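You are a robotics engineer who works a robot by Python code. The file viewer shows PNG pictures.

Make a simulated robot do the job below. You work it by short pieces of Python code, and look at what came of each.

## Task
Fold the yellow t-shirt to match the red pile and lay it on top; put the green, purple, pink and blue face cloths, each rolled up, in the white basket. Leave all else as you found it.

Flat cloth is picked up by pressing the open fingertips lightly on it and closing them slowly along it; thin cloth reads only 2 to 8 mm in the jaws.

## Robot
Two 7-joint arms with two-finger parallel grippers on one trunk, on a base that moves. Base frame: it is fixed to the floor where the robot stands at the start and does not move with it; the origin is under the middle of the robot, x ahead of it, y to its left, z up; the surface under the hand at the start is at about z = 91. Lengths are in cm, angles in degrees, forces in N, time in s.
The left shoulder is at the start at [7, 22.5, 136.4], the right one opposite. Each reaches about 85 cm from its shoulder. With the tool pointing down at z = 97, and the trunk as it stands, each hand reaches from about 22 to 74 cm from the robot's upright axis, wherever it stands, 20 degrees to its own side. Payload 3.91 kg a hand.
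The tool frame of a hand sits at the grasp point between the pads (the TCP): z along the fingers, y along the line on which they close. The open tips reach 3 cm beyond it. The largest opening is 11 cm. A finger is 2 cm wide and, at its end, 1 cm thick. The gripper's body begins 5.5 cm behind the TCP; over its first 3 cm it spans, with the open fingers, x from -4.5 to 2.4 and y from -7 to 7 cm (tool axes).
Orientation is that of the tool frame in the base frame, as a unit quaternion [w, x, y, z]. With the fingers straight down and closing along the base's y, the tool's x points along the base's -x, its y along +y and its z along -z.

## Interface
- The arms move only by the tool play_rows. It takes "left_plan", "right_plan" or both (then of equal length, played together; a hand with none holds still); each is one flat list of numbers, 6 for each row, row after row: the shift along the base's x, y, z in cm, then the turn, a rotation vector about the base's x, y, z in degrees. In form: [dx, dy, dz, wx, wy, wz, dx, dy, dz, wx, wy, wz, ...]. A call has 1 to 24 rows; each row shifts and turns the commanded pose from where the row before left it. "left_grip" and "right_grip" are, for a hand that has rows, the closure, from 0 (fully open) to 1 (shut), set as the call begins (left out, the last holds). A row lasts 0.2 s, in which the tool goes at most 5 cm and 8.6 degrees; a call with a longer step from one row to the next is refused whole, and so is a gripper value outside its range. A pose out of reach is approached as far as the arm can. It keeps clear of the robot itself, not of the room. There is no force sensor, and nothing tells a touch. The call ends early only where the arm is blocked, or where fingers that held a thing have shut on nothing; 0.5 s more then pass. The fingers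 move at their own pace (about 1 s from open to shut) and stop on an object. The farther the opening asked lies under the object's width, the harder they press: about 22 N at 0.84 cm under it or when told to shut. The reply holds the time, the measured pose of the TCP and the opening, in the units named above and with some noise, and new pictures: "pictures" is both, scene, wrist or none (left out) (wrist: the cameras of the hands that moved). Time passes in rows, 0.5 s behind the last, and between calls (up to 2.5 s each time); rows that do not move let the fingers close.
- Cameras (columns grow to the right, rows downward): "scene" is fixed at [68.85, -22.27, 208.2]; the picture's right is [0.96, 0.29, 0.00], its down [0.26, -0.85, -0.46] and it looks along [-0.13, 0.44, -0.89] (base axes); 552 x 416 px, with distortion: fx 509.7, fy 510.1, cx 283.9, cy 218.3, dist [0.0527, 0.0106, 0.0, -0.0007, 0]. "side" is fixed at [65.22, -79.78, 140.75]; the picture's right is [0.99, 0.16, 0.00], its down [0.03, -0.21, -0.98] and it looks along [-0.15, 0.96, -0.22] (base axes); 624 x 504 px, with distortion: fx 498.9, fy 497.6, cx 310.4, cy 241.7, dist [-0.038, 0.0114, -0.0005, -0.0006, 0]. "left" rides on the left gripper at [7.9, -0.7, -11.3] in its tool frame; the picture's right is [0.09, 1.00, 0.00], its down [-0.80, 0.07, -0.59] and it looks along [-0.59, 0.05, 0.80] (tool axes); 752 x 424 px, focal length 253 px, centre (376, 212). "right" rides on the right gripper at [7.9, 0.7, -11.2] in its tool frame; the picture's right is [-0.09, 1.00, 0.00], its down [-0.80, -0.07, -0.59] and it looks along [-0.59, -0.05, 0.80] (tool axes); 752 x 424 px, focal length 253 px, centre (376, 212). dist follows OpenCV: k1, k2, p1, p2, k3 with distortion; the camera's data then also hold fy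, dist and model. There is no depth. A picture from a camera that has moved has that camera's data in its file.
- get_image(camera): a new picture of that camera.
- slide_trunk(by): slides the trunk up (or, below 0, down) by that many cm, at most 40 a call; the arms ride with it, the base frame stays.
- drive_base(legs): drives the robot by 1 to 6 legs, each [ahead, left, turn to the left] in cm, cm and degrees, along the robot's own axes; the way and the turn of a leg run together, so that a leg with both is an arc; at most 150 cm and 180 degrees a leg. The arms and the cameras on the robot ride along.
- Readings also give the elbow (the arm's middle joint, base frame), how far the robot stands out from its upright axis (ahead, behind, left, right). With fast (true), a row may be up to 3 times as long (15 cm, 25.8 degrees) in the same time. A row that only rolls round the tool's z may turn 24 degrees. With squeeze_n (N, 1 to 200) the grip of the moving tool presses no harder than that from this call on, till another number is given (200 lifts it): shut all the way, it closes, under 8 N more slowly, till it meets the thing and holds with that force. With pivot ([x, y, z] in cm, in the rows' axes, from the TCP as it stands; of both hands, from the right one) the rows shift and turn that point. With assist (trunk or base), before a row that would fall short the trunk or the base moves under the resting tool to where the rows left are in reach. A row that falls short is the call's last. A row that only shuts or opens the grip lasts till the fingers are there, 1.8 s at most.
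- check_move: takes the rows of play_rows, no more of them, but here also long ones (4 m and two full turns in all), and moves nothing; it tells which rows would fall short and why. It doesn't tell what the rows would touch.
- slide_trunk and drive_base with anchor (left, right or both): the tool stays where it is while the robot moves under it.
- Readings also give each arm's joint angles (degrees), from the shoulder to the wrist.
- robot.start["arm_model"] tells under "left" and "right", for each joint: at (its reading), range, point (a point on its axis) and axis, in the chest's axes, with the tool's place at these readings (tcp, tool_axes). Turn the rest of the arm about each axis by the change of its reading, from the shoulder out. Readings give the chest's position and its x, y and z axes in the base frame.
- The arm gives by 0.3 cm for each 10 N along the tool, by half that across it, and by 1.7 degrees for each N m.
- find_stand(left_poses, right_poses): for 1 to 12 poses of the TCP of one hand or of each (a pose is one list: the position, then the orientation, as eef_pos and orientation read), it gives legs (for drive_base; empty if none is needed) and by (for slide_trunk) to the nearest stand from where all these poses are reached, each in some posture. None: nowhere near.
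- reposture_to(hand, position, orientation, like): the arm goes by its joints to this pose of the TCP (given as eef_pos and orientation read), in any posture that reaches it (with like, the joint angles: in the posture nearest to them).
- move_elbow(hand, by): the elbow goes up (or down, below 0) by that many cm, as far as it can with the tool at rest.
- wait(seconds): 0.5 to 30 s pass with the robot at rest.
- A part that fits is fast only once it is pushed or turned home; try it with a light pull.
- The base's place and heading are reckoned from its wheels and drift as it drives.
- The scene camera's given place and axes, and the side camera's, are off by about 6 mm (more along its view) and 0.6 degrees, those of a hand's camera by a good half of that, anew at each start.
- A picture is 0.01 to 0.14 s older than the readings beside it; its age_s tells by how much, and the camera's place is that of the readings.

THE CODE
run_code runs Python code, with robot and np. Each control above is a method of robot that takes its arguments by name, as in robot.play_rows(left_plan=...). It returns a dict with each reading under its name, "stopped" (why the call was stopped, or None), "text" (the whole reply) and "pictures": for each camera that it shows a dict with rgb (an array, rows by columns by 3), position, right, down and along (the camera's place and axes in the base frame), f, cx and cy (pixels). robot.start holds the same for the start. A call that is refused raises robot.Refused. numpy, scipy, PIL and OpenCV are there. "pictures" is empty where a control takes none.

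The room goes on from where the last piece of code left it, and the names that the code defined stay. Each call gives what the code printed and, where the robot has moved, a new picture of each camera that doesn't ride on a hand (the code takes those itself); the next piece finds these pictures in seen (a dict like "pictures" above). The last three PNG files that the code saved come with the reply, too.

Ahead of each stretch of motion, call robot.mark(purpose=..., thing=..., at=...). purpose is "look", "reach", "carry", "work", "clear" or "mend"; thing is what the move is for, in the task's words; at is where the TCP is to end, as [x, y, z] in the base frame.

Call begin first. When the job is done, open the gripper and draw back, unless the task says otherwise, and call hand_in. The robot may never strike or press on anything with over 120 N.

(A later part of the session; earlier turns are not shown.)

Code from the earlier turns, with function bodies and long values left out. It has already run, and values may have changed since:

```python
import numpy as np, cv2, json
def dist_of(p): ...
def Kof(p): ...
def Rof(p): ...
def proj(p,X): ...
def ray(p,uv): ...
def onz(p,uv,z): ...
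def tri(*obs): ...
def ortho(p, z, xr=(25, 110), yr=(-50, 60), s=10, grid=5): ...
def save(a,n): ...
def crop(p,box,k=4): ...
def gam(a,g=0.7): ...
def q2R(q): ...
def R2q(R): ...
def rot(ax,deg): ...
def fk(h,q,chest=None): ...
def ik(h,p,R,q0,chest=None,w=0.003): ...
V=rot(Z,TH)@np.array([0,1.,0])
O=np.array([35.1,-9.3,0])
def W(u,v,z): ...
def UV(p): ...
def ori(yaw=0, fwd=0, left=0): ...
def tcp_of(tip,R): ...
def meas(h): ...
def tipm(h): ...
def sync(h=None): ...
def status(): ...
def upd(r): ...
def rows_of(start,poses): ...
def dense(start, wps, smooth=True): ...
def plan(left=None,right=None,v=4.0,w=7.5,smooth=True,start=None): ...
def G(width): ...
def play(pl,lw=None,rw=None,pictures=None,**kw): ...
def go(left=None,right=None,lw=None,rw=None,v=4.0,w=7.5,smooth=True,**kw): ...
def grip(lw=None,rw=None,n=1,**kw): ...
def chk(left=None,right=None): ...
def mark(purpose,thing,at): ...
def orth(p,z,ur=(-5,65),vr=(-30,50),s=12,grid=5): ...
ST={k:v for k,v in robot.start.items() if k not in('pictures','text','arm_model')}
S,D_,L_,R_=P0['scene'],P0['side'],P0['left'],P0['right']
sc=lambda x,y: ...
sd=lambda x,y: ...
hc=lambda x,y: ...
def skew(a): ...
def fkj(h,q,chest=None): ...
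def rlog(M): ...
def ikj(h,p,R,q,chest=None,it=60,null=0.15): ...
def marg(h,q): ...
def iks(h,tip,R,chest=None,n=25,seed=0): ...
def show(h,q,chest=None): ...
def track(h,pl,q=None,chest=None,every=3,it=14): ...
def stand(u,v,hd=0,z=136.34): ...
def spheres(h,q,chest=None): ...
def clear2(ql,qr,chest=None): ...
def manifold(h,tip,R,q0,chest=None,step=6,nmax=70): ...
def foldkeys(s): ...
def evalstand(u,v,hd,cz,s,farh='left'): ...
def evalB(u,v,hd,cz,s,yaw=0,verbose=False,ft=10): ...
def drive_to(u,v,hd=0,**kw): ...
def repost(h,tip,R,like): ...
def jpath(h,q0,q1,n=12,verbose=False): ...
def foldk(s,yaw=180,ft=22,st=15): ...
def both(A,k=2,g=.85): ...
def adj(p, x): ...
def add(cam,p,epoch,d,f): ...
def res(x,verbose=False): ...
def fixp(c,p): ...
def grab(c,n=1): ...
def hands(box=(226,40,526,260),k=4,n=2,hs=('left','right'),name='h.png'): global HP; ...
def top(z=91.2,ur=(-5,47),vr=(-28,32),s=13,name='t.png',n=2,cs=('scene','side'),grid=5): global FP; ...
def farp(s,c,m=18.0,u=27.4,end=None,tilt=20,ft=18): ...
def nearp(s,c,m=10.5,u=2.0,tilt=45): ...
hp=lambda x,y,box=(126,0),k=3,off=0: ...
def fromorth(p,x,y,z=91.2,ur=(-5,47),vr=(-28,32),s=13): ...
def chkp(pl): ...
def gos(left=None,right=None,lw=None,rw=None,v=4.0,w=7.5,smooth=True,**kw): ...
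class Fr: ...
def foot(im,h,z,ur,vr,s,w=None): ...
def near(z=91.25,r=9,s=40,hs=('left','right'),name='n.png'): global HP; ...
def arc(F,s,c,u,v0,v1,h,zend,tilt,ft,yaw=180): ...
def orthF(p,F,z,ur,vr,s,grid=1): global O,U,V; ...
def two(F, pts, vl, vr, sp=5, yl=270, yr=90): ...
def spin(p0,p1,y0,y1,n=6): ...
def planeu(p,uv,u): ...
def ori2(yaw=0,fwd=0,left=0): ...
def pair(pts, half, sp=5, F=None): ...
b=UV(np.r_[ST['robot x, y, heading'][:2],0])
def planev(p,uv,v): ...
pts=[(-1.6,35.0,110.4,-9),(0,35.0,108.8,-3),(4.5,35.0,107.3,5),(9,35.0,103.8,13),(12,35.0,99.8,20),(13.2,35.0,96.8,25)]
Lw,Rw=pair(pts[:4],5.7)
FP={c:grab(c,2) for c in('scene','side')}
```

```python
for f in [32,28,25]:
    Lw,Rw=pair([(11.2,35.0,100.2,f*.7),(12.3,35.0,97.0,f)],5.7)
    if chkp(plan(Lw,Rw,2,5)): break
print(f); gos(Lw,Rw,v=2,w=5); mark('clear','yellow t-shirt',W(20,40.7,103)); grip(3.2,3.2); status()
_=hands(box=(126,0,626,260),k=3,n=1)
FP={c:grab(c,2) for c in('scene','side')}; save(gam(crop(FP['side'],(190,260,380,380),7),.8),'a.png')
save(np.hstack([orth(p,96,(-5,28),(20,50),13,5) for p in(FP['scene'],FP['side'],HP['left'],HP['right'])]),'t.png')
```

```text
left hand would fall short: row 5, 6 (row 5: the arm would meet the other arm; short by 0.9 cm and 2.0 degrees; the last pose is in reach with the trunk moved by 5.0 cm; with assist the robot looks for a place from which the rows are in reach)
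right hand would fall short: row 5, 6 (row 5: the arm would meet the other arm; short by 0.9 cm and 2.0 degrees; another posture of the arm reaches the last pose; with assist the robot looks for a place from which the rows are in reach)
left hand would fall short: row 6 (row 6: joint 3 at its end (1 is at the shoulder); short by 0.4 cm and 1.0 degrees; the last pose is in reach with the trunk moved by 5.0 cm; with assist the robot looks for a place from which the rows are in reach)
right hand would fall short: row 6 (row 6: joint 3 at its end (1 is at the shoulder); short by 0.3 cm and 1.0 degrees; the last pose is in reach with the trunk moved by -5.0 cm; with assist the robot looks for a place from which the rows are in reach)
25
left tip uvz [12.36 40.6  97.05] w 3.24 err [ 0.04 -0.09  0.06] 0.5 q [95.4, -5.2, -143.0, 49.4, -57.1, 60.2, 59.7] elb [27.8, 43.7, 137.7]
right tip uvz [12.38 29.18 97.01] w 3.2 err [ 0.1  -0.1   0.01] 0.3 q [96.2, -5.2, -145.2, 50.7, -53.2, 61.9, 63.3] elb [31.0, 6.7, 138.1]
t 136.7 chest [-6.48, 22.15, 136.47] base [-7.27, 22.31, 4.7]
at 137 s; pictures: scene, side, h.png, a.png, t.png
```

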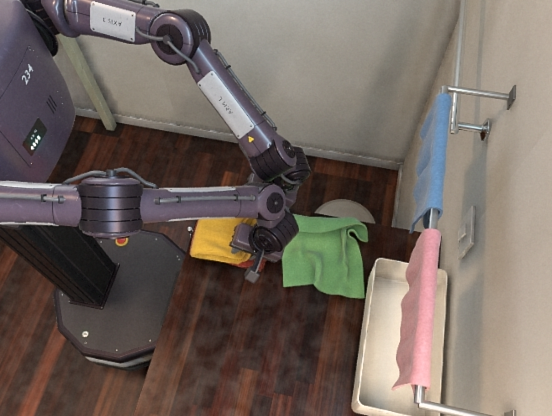

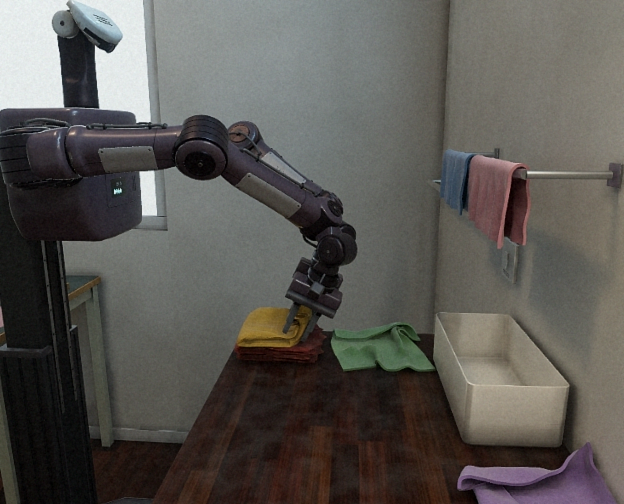

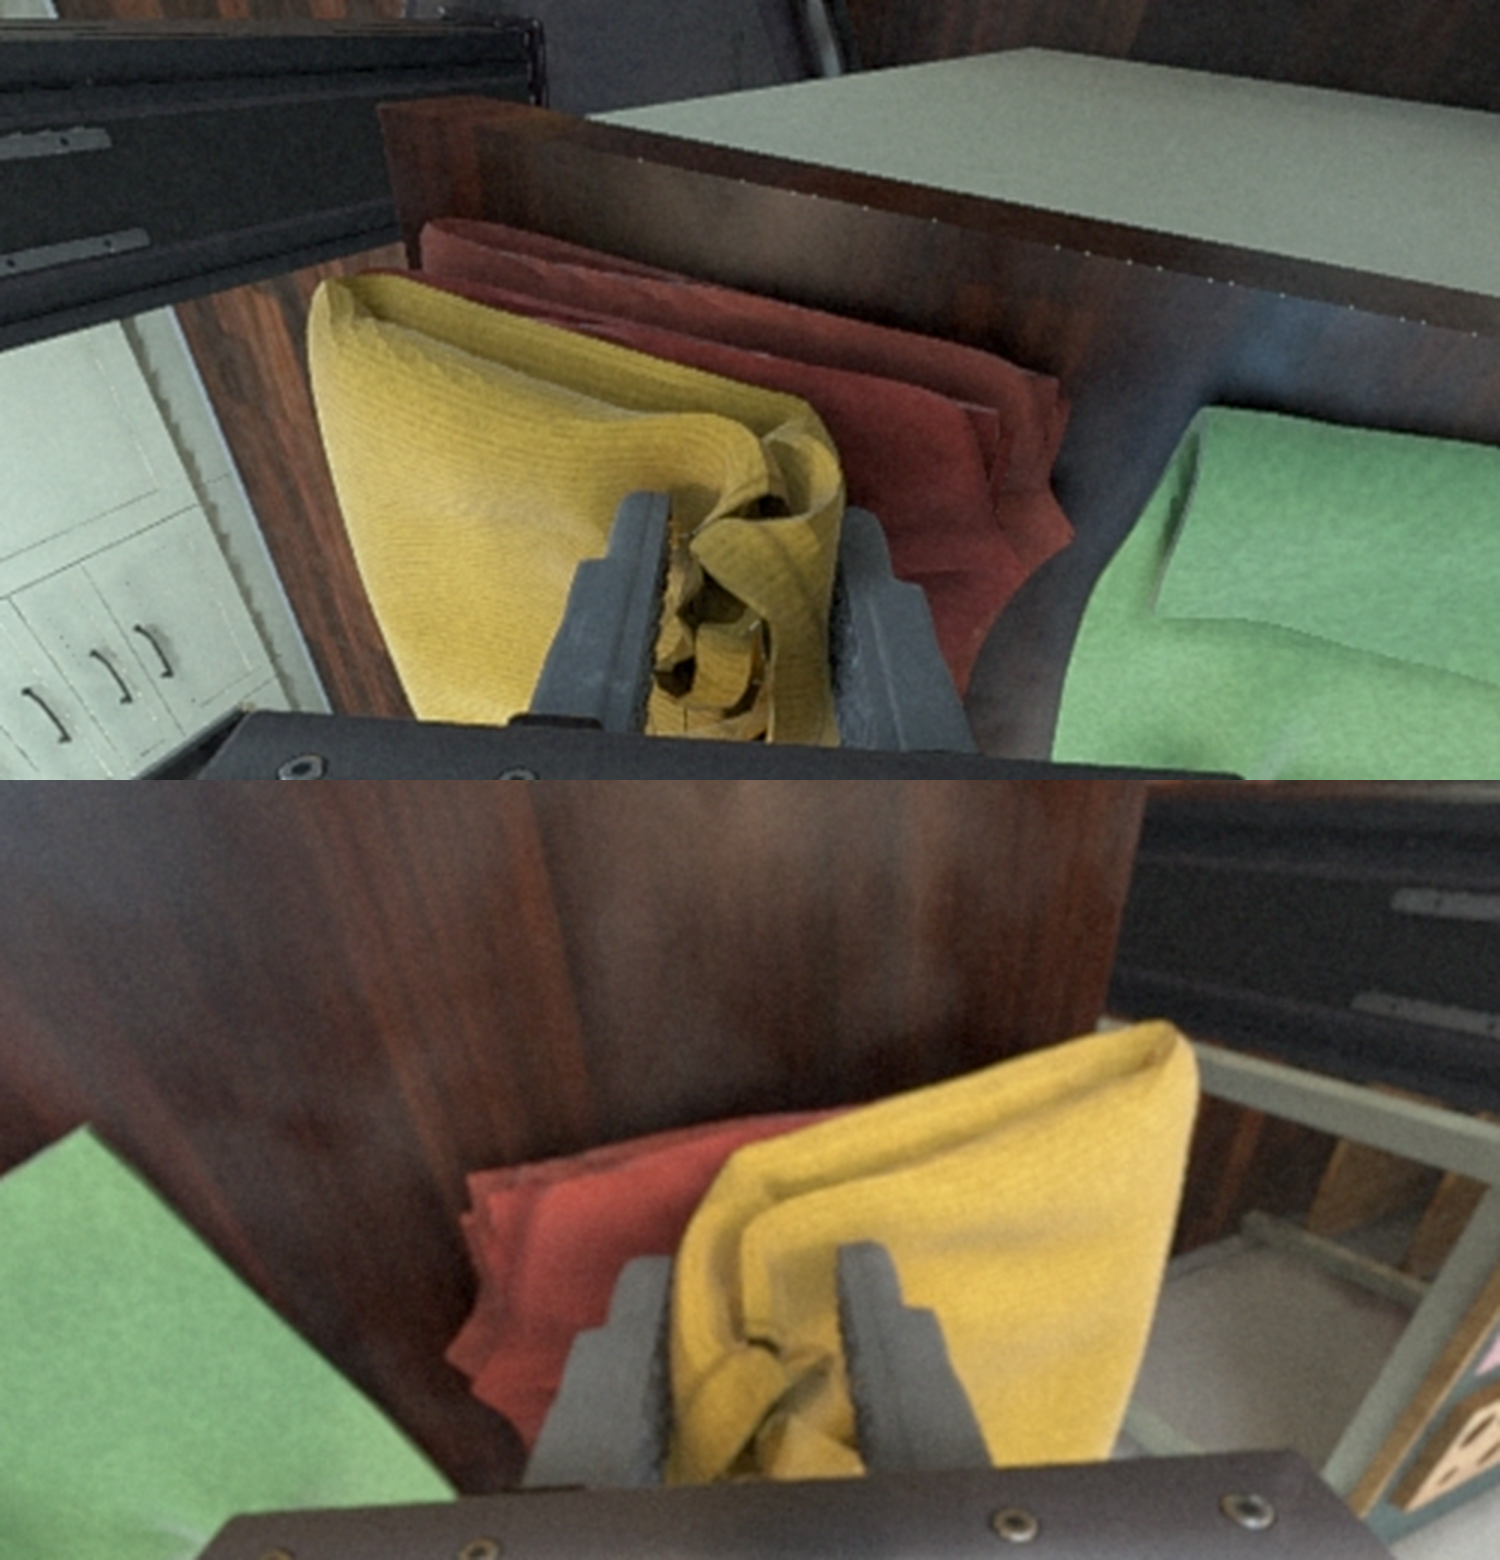

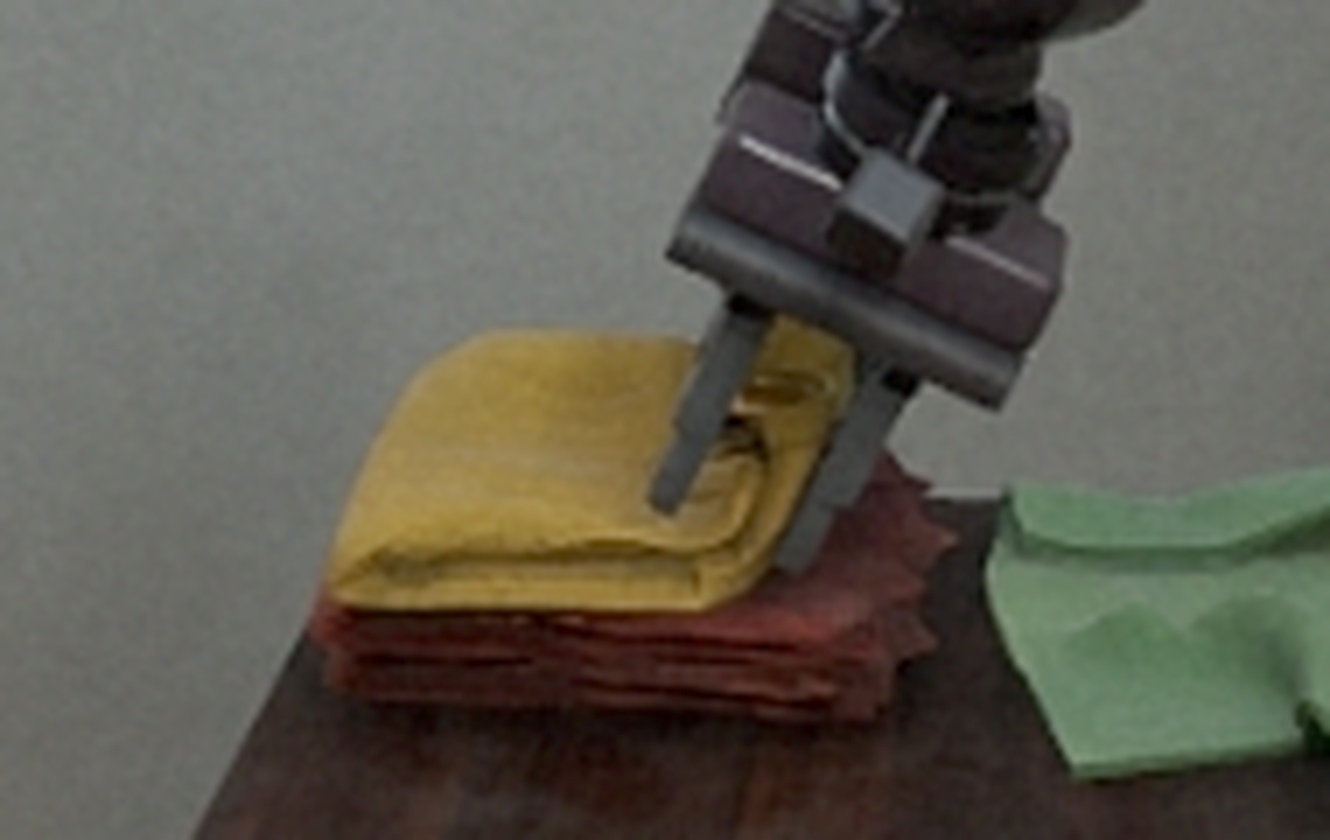

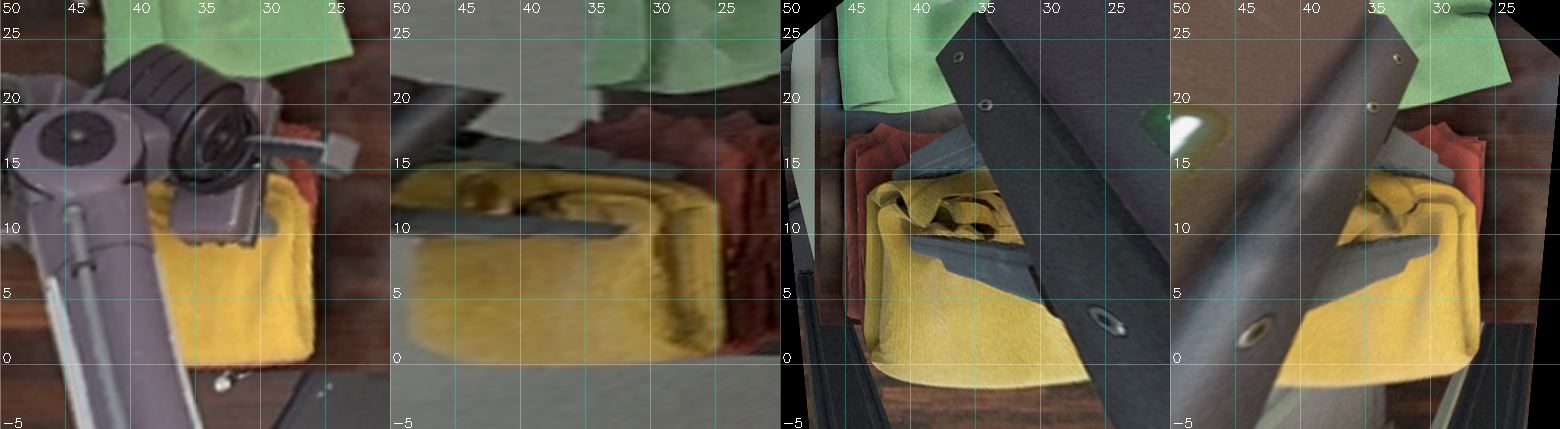

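```python
mark('work','yellow t-shirt',W(21.5,40.7,99.6))
Lw,Rw=pair([(14.2,35.0,97.1,12),(17.5,35.0,97.0,0),(21.6,35.0,96.6,-8),(22.5,35,100,-12)],5.7)
gos(Lw,Rw,v=1.4,w=5); status()
_=hands(box=(126,0,626,260),k=3,n=2)
FP={c:grab(c,2) for c in('scene','side')}; save(gam(crop(FP['side'],(190,260,380,380),7),.8),'a.png')
save(np.hstack([orth(p,96,(-5,28),(20,50),13,5) for p in(FP['scene'],FP['side'],HP['left'],HP['right'])]),'t.png')
```

```text
left tip uvz [ 22.48  40.66 100.1 ] w 3.24 err [-0.03 -0.04  0.1 ] 0.3 q [100.1, 11.5, -123.3, 70.9, -52.4, 10.5, 62.9] elb [26.8, 52.0, 140.3]
right tip uvz [ 22.62  29.24 100.03] w 3.2 err [ 0.13 -0.07  0.03] 0.3 q [100.0, 11.6, -123.4, 70.5, -52.5, 10.9, 63.2] elb [31.4, -1.6, 140.2]
t 140.4 chest [-6.49, 22.14, 136.16] base [-7.27, 22.31, 4.7]
at 140 s; pictures: scene, side, h.png, a.png, t.png
```

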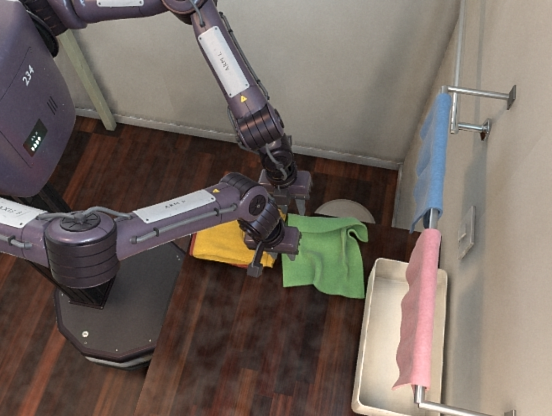

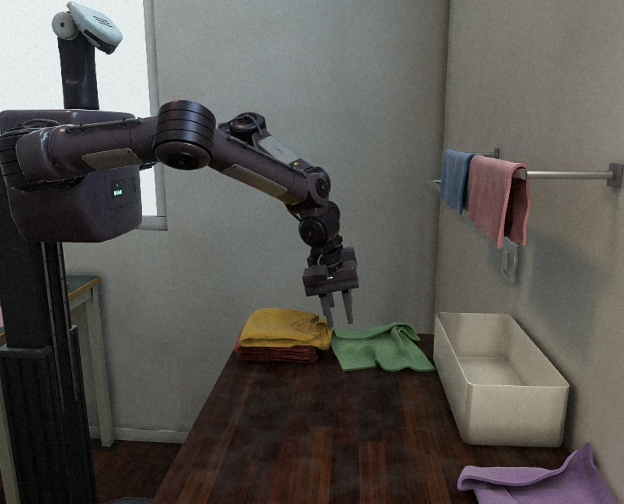

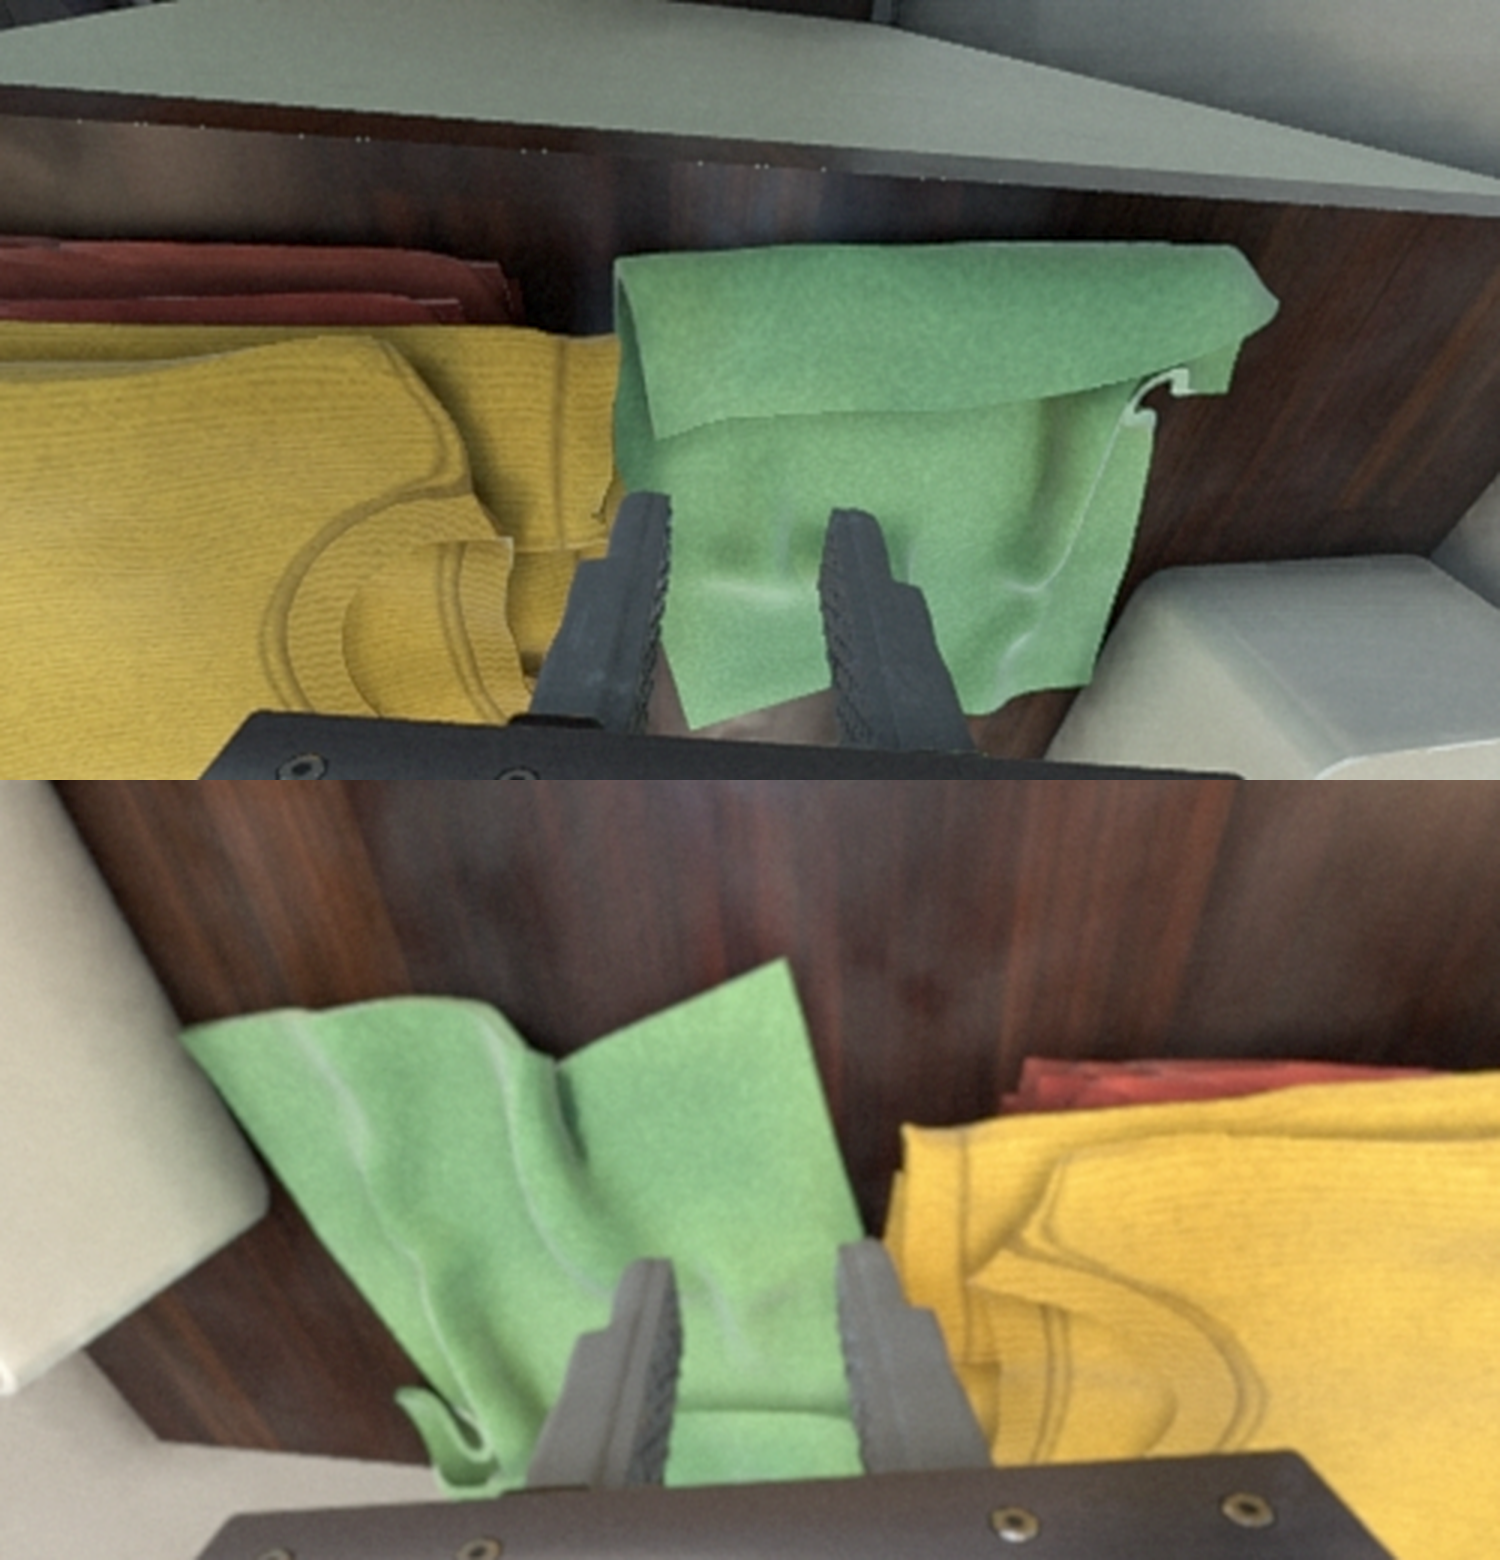

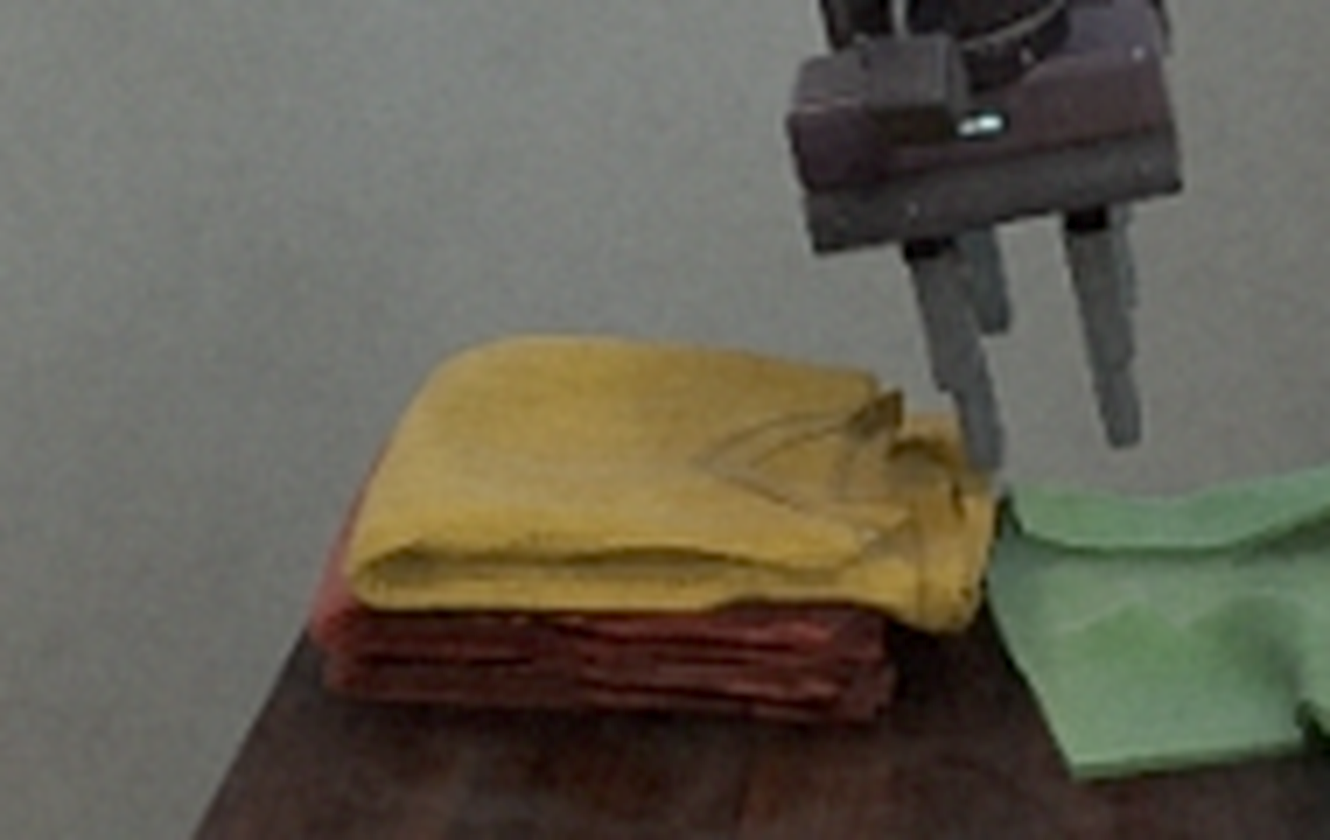

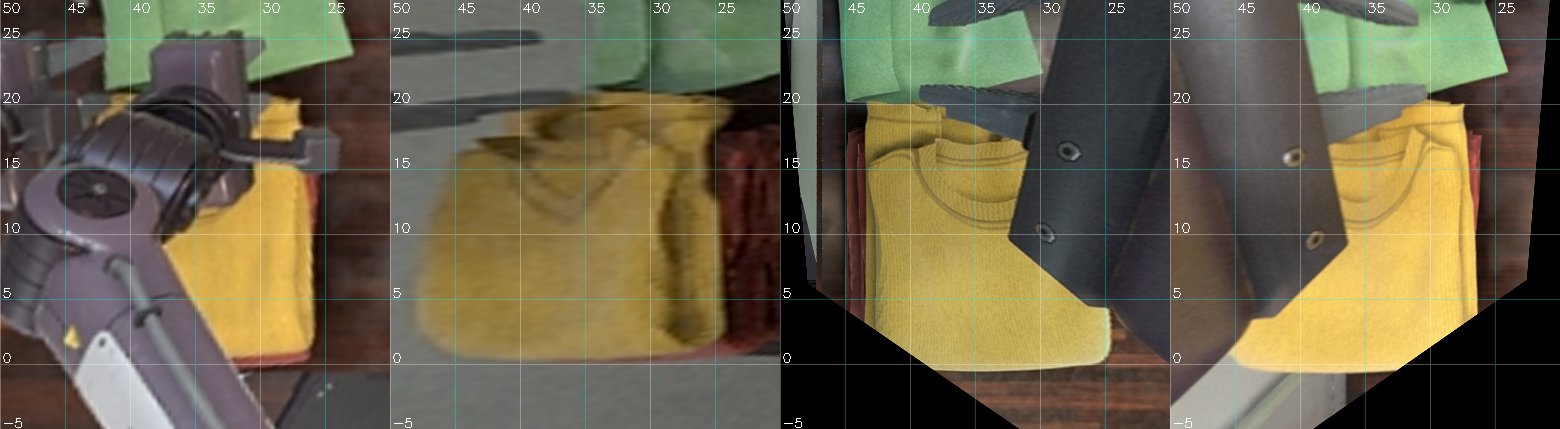

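```python
sp_=lambda x,y,o=(190,260),k=7:(o[0]+(x+.5)/k-.5,o[1]+(y+.5)/k-.5)
D=FP['side']
for n,(x,y),v in [('red top near',(400,615),27),('red top mid',(600,618),26.7),('red far',(850,640),27),('yel fold apex',(343,582),27),('yel top near',(420,540),27.5),('yel top mid',(640,543),27.5),('yel shoulder',(850,560),27.7),('hem corner',(968,612),27.3),('red bottom',(550,705),27),
                  ('left top',(560,335),42),('left top far',(800,360),42)]:
    print(n,planev(D,sp_(x,y),v))
Lh,Rh=HP['left'],HP['right']
print('collar R pt',tri((Rh,hp(968,1281,off=780)),(D,sp_(915,505)))[0],UV(tri((Rh,hp(968,1281,off=780)),(D,sp_(915,505)))[0]))
print('collar L pt',UV(tri((Lh,hp(512,540)),(D,sp_(900,392)))[0]))
print('neck low',UV(tri((Lh,hp(262,640)),(Rh,hp(1266,1395,off=780)))[0]))
save(np.vstack([gam(crop(Lh,(0,40,400,270),3),.8),gam(crop(Rh,(352,40,752,270),3),.8)]),'a.png')
```

```text
red top near [ 2.66 27.   94.49]
red top mid [ 8.97 26.7  94.72]
red far [16.67 27.   94.08]
yel fold apex [ 0.9  27.   95.55]
yel top near [ 3.27 27.5  96.8 ]
yel top mid [10.14 27.5  96.9 ]
yel shoulder [16.62 27.7  96.43]
hem corner [20.28 27.3  94.98]
red bottom [ 7.29 27.   91.6 ]
left top [ 5.48 42.   98.26]
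left top far [13.88 42.   97.53]
collar R pt [51.01 22.72 97.04] [18.37 30.67 97.04]
collar L pt [17.51 39.04 97.58]
neck low [10.36 34.73 95.64]
at 140 s; pictures: a.png
```

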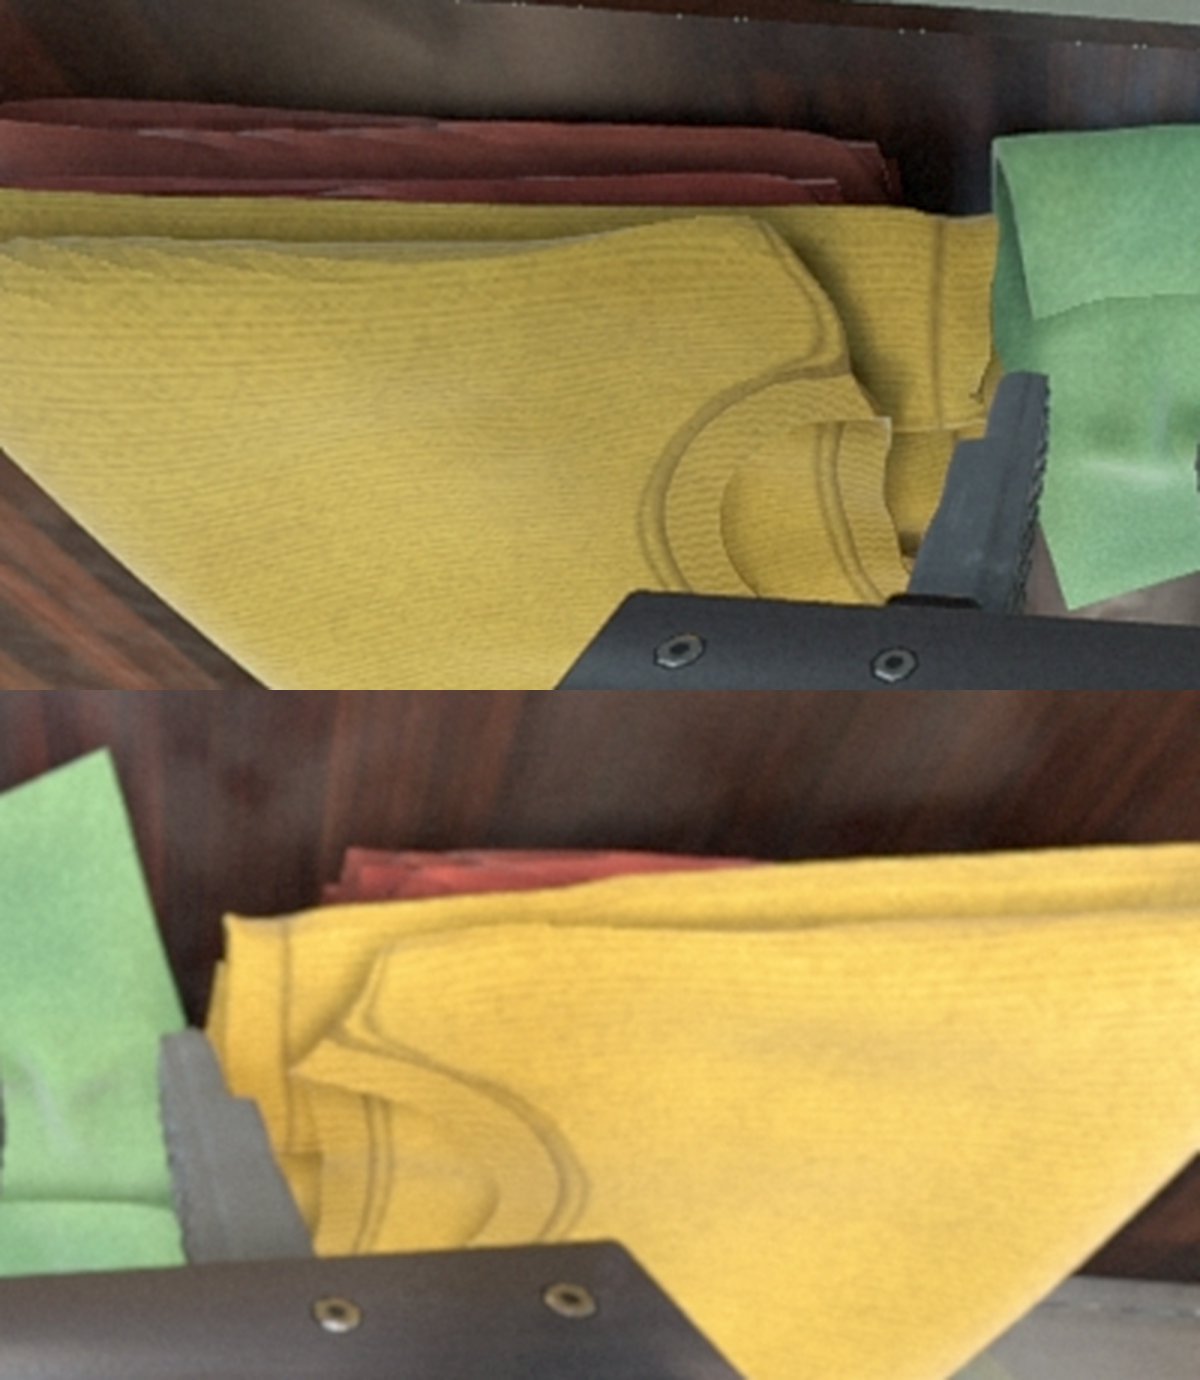

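```python
Sf=fixp('scene',S); Df=fixp('side',D_)
for n,p in [('pink r',(1262,1160)),('pink l',(1295,688)),('blue r',(1300,626)),('blue l',(1333,281))]: print(n,UV(onz(Sf,sc(*p),136.3)))
for n,a,b in [('pink corner',(1177,1168),(1047,355)),('blue corner',(1231,697),(931,253)),('rail r',(1258,1210),(1122,134)),('bask nr',(1072,1225),(957,764)),('bask nl',(1132,776),(862,548)),('bask fl',(1338,813),(1075,553))]:
    X,e=tri((Sf,sc(*a)),(Df,sd(*b))); print(n,UV(X),e)
save(np.hstack([orth(p,91.5,(17,47),(20,50),17,1) for p in(FP['scene'],HP['left'],HP['right'])]),'t.png')
```

```text
pink r [ 47.76  -1.09 136.3 ]
pink l [ 47.62  22.72 136.3 ]
blue r [ 47.62  26.43 136.3 ]
blue l [ 47.81  50.18 136.3 ]
pink corner [ 46.15   0.14 123.8 ] [0.02, 0.02]
blue corner [ 46.53  27.87 124.17] [0.05, 0.05]
rail r [ 47.92  -2.94 134.85] [0.14, 0.14]
bask nr [ 43.27  -0.63 102.14] [0.12, 0.12]
bask nl [ 43.71  31.48 101.85] [0.11, 0.11]
bask fl [ 58.91  31.62 101.7 ] [0.16, 0.16]
at 140 s; pictures: t.png
```

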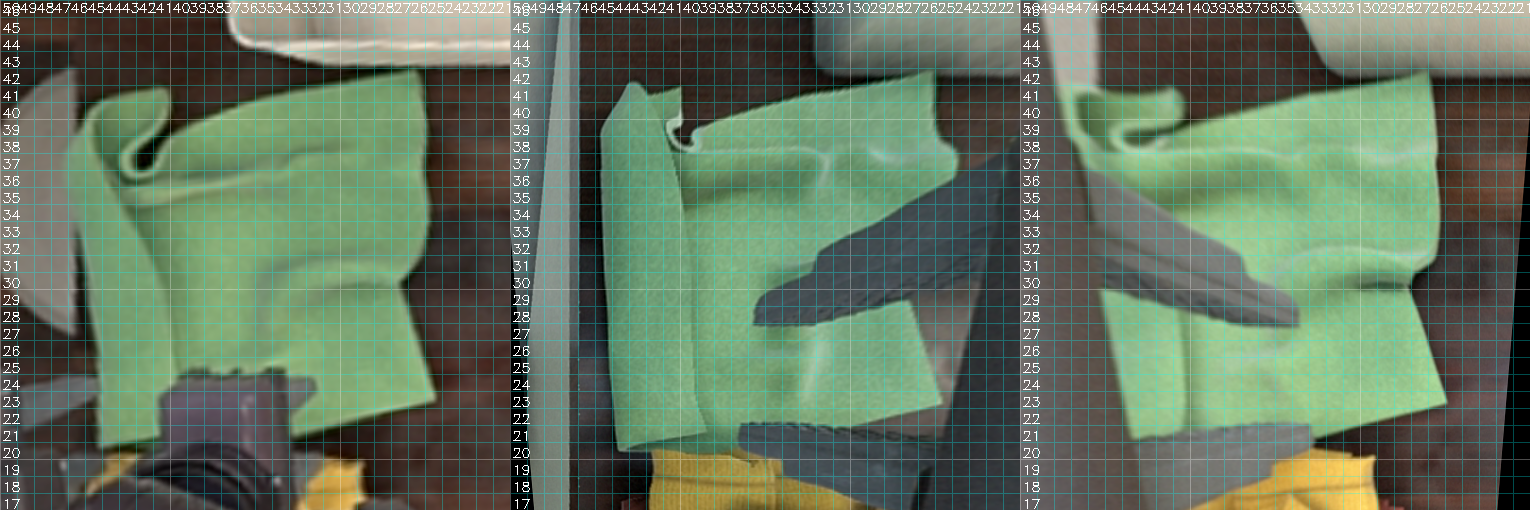

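```python
mark('reach','green face cloth',W(31,33,94.3))
Lw,Rw=[(W(23,50,101),ori2(270,-8,3))],[(W(14,20,102),ori2(90,-8,-5))]
gos(Lw,Rw,9,6)
r=drive_to(-32,8.5,0); status()
gos([(W(31,30,97.5),ori(270,-2)),(W(31,33,94.5),ori(270))],[(W(12,-10,99),ori2(90,-5,-5)),(W(6,-11,98),ori2(90,0,-5))]); status()
near(z=91.5,r=13,s=28)
```

```text
leg [7.71, -26.35, -0.2]
left tip uvz [ 30.97  22.27 101.08] w 8.96 err [0. 0. 0.] 0.0 q [101.3, 20.1, -124.7, 69.6, -56.3, 15.6, 52.6] elb [35.5, 29.5, 141.0]
right tip uvz [ 21.94  -7.81 101.95] w 5.99 err [0. 0. 0.] 0.0 q [107.6, 33.5, -124.8, 96.8, -55.2, 6.8, 62.9] elb [37.8, -39.5, 143.2]
t 144.7 chest [3.54, -4.63, 136.43] base [2.78, -4.42, 4.7]
left tip uvz [31.12 33.08 94.49] w 8.96 err [ 0.09  0.1  -0.01] 0.5 q [89.6, 20.2, -125.0, 47.5, -61.6, 22.4, 32.9] elb [35.8, 29.6, 135.2]
right tip uvz [  5.97 -10.96  98.02] w 5.99 err [-0.05  0.04  0.02] 0.2 q [101.4, 51.3, -122.9, 122.1, -61.0, -4.8, 66.9] elb [33.3, -47.1, 139.4]
t 147.0 chest [3.47, -4.54, 136.46] base [2.78, -4.41, 4.7]
at 147 s; pictures: scene, side, n.png
```

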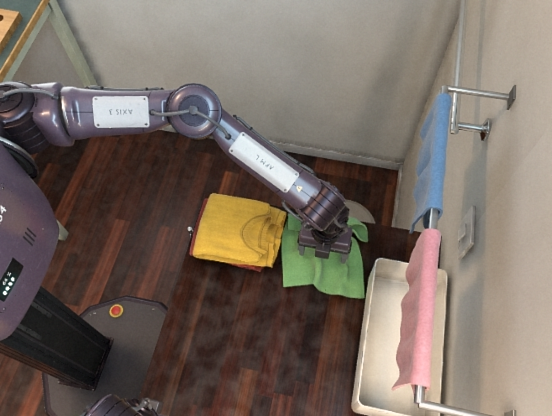

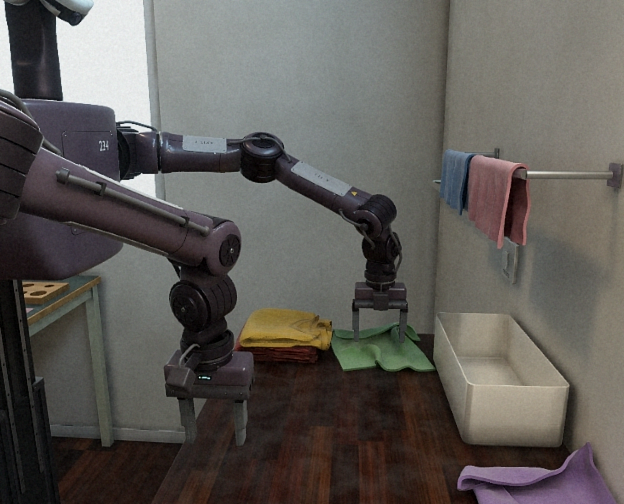

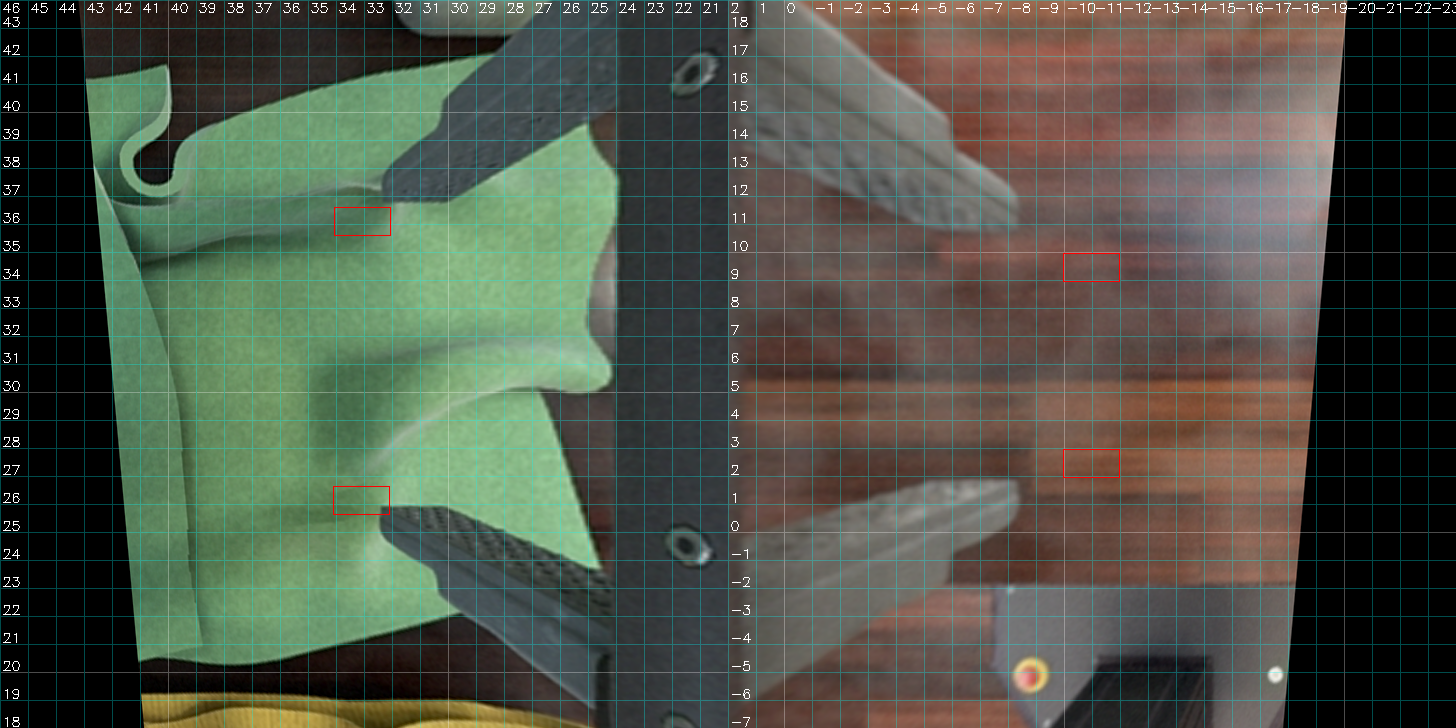

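```python
go(left=[(W(30.6,33,91.3),ori(270))],v=1.3); status()
mark('carry','green face cloth',W(15,8.5,94.3))
gos([(W(30.3,25,91.3),ori(270)),(W(28,15,91.3),ori(262))],None,v=2.5); status()
top(91.5,vr=(-15,47),s=12)
```

```text
left tip uvz [30.83 32.96 91.53] w 8.96 err [ 0.2  -0.01  0.23] 0.6 q [85.6, 18.5, -125.1, 43.7, -59.2, 22.1, 32.8] elb [36.0, 28.8, 133.1]
right tip uvz [  5.9  -10.92  98.08] w 5.99 err [-0.13  0.07  0.08] 0.3 q [101.4, 51.2, -122.8, 122.0, -61.0, -4.7, 67.0] elb [33.3, -47.0, 139.4]
t 148.3 chest [3.33, -4.59, 136.48] base [2.78, -4.42, 4.7]
left tip uvz [28.28 14.97 91.54] w 8.96 err [ 0.25 -0.03  0.24] 0.7 q [84.2, 1.7, -119.8, 44.8, -63.5, 15.6, 40.7] elb [37.7, 20.0, 132.5]
right tip uvz [  5.93 -10.99  98.05] w 5.99 err [-0.09  0.01  0.05] 0.2 q [101.4, 51.2, -122.8, 122.0, -61.0, -4.7, 67.0] elb [33.3, -47.0, 139.4]
t 150.5 chest [3.37, -4.67, 136.47] base [2.78, -4.42, 4.7]
at 151 s; pictures: scene, side, t.png
```

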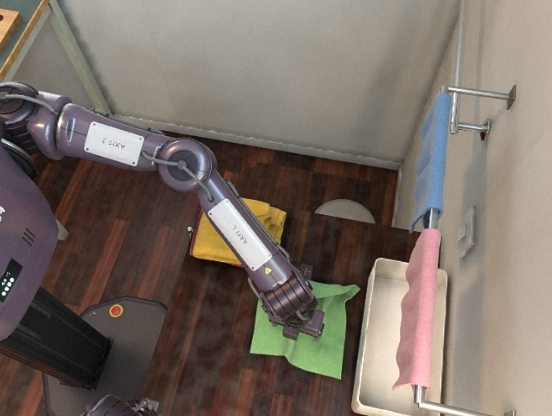

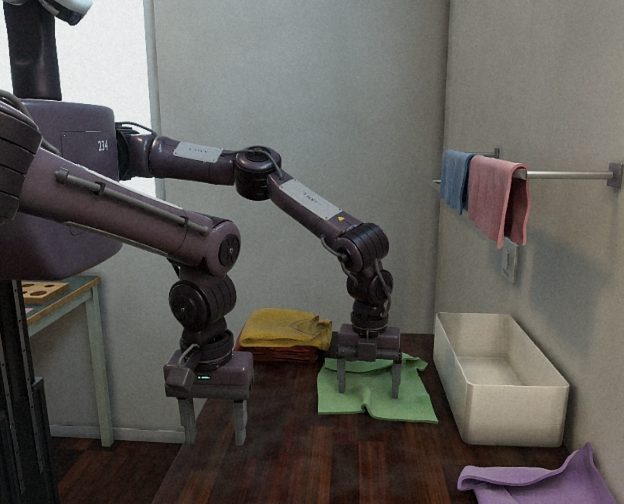

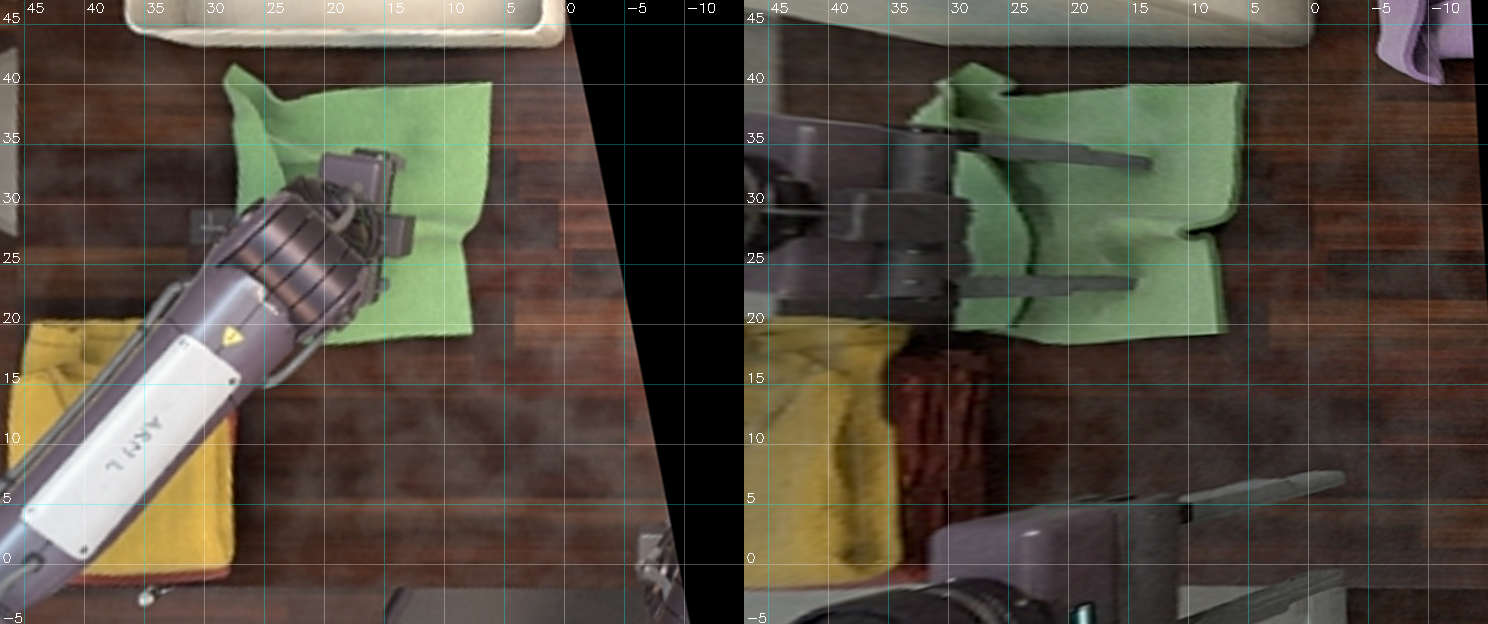

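```python
z=91.3
gos([(W(24,9.5,z),ori(247)),(W(21,9,z),ori(212)),(W(19,10,z),ori(176))],None,v=2.5,w=6.5)
mark('reach','green face cloth',W(13,15,94.3))
gos([(W(19,10,94),ori(176)),(W(14,15,96.5),ori2(268,0,5))],[(W(7,-8,98),ori2(90,0,-5)),(W(13,1,96.5),ori2(90,0,-5))],6,6,w=8.4); status()
HP={h:grab(h,2) for h in('left','right')}; FP={c:grab(c,2) for c in('scene','side')}
save(np.vstack([np.hstack([orth(p,91.5,(5,37),(-8,26),22,1) for p in ps]) for ps in((FP['scene'],FP['side']),(HP['left'],HP['right']))]),'t.png')
```

```text
left tip uvz [14.07 15.06 96.53] w 5.98 err [0.06 0.07 0.03] 0.1 q [86.7, 28.6, -105.4, 96.8, -68.7, -3.2, 65.3] elb [34.0, 33.3, 134.4]
right tip uvz [13.02  1.03 96.57] w 5.99 err [0.01 0.03 0.07] 0.2 q [94.5, 24.8, -115.7, 99.9, -60.9, 1.0, 74.4] elb [40.4, -35.0, 137.8]
t 157.6 chest [3.45, -4.5, 136.45] base [2.78, -4.41, 4.7]
at 158 s; pictures: scene, side, t.png
```

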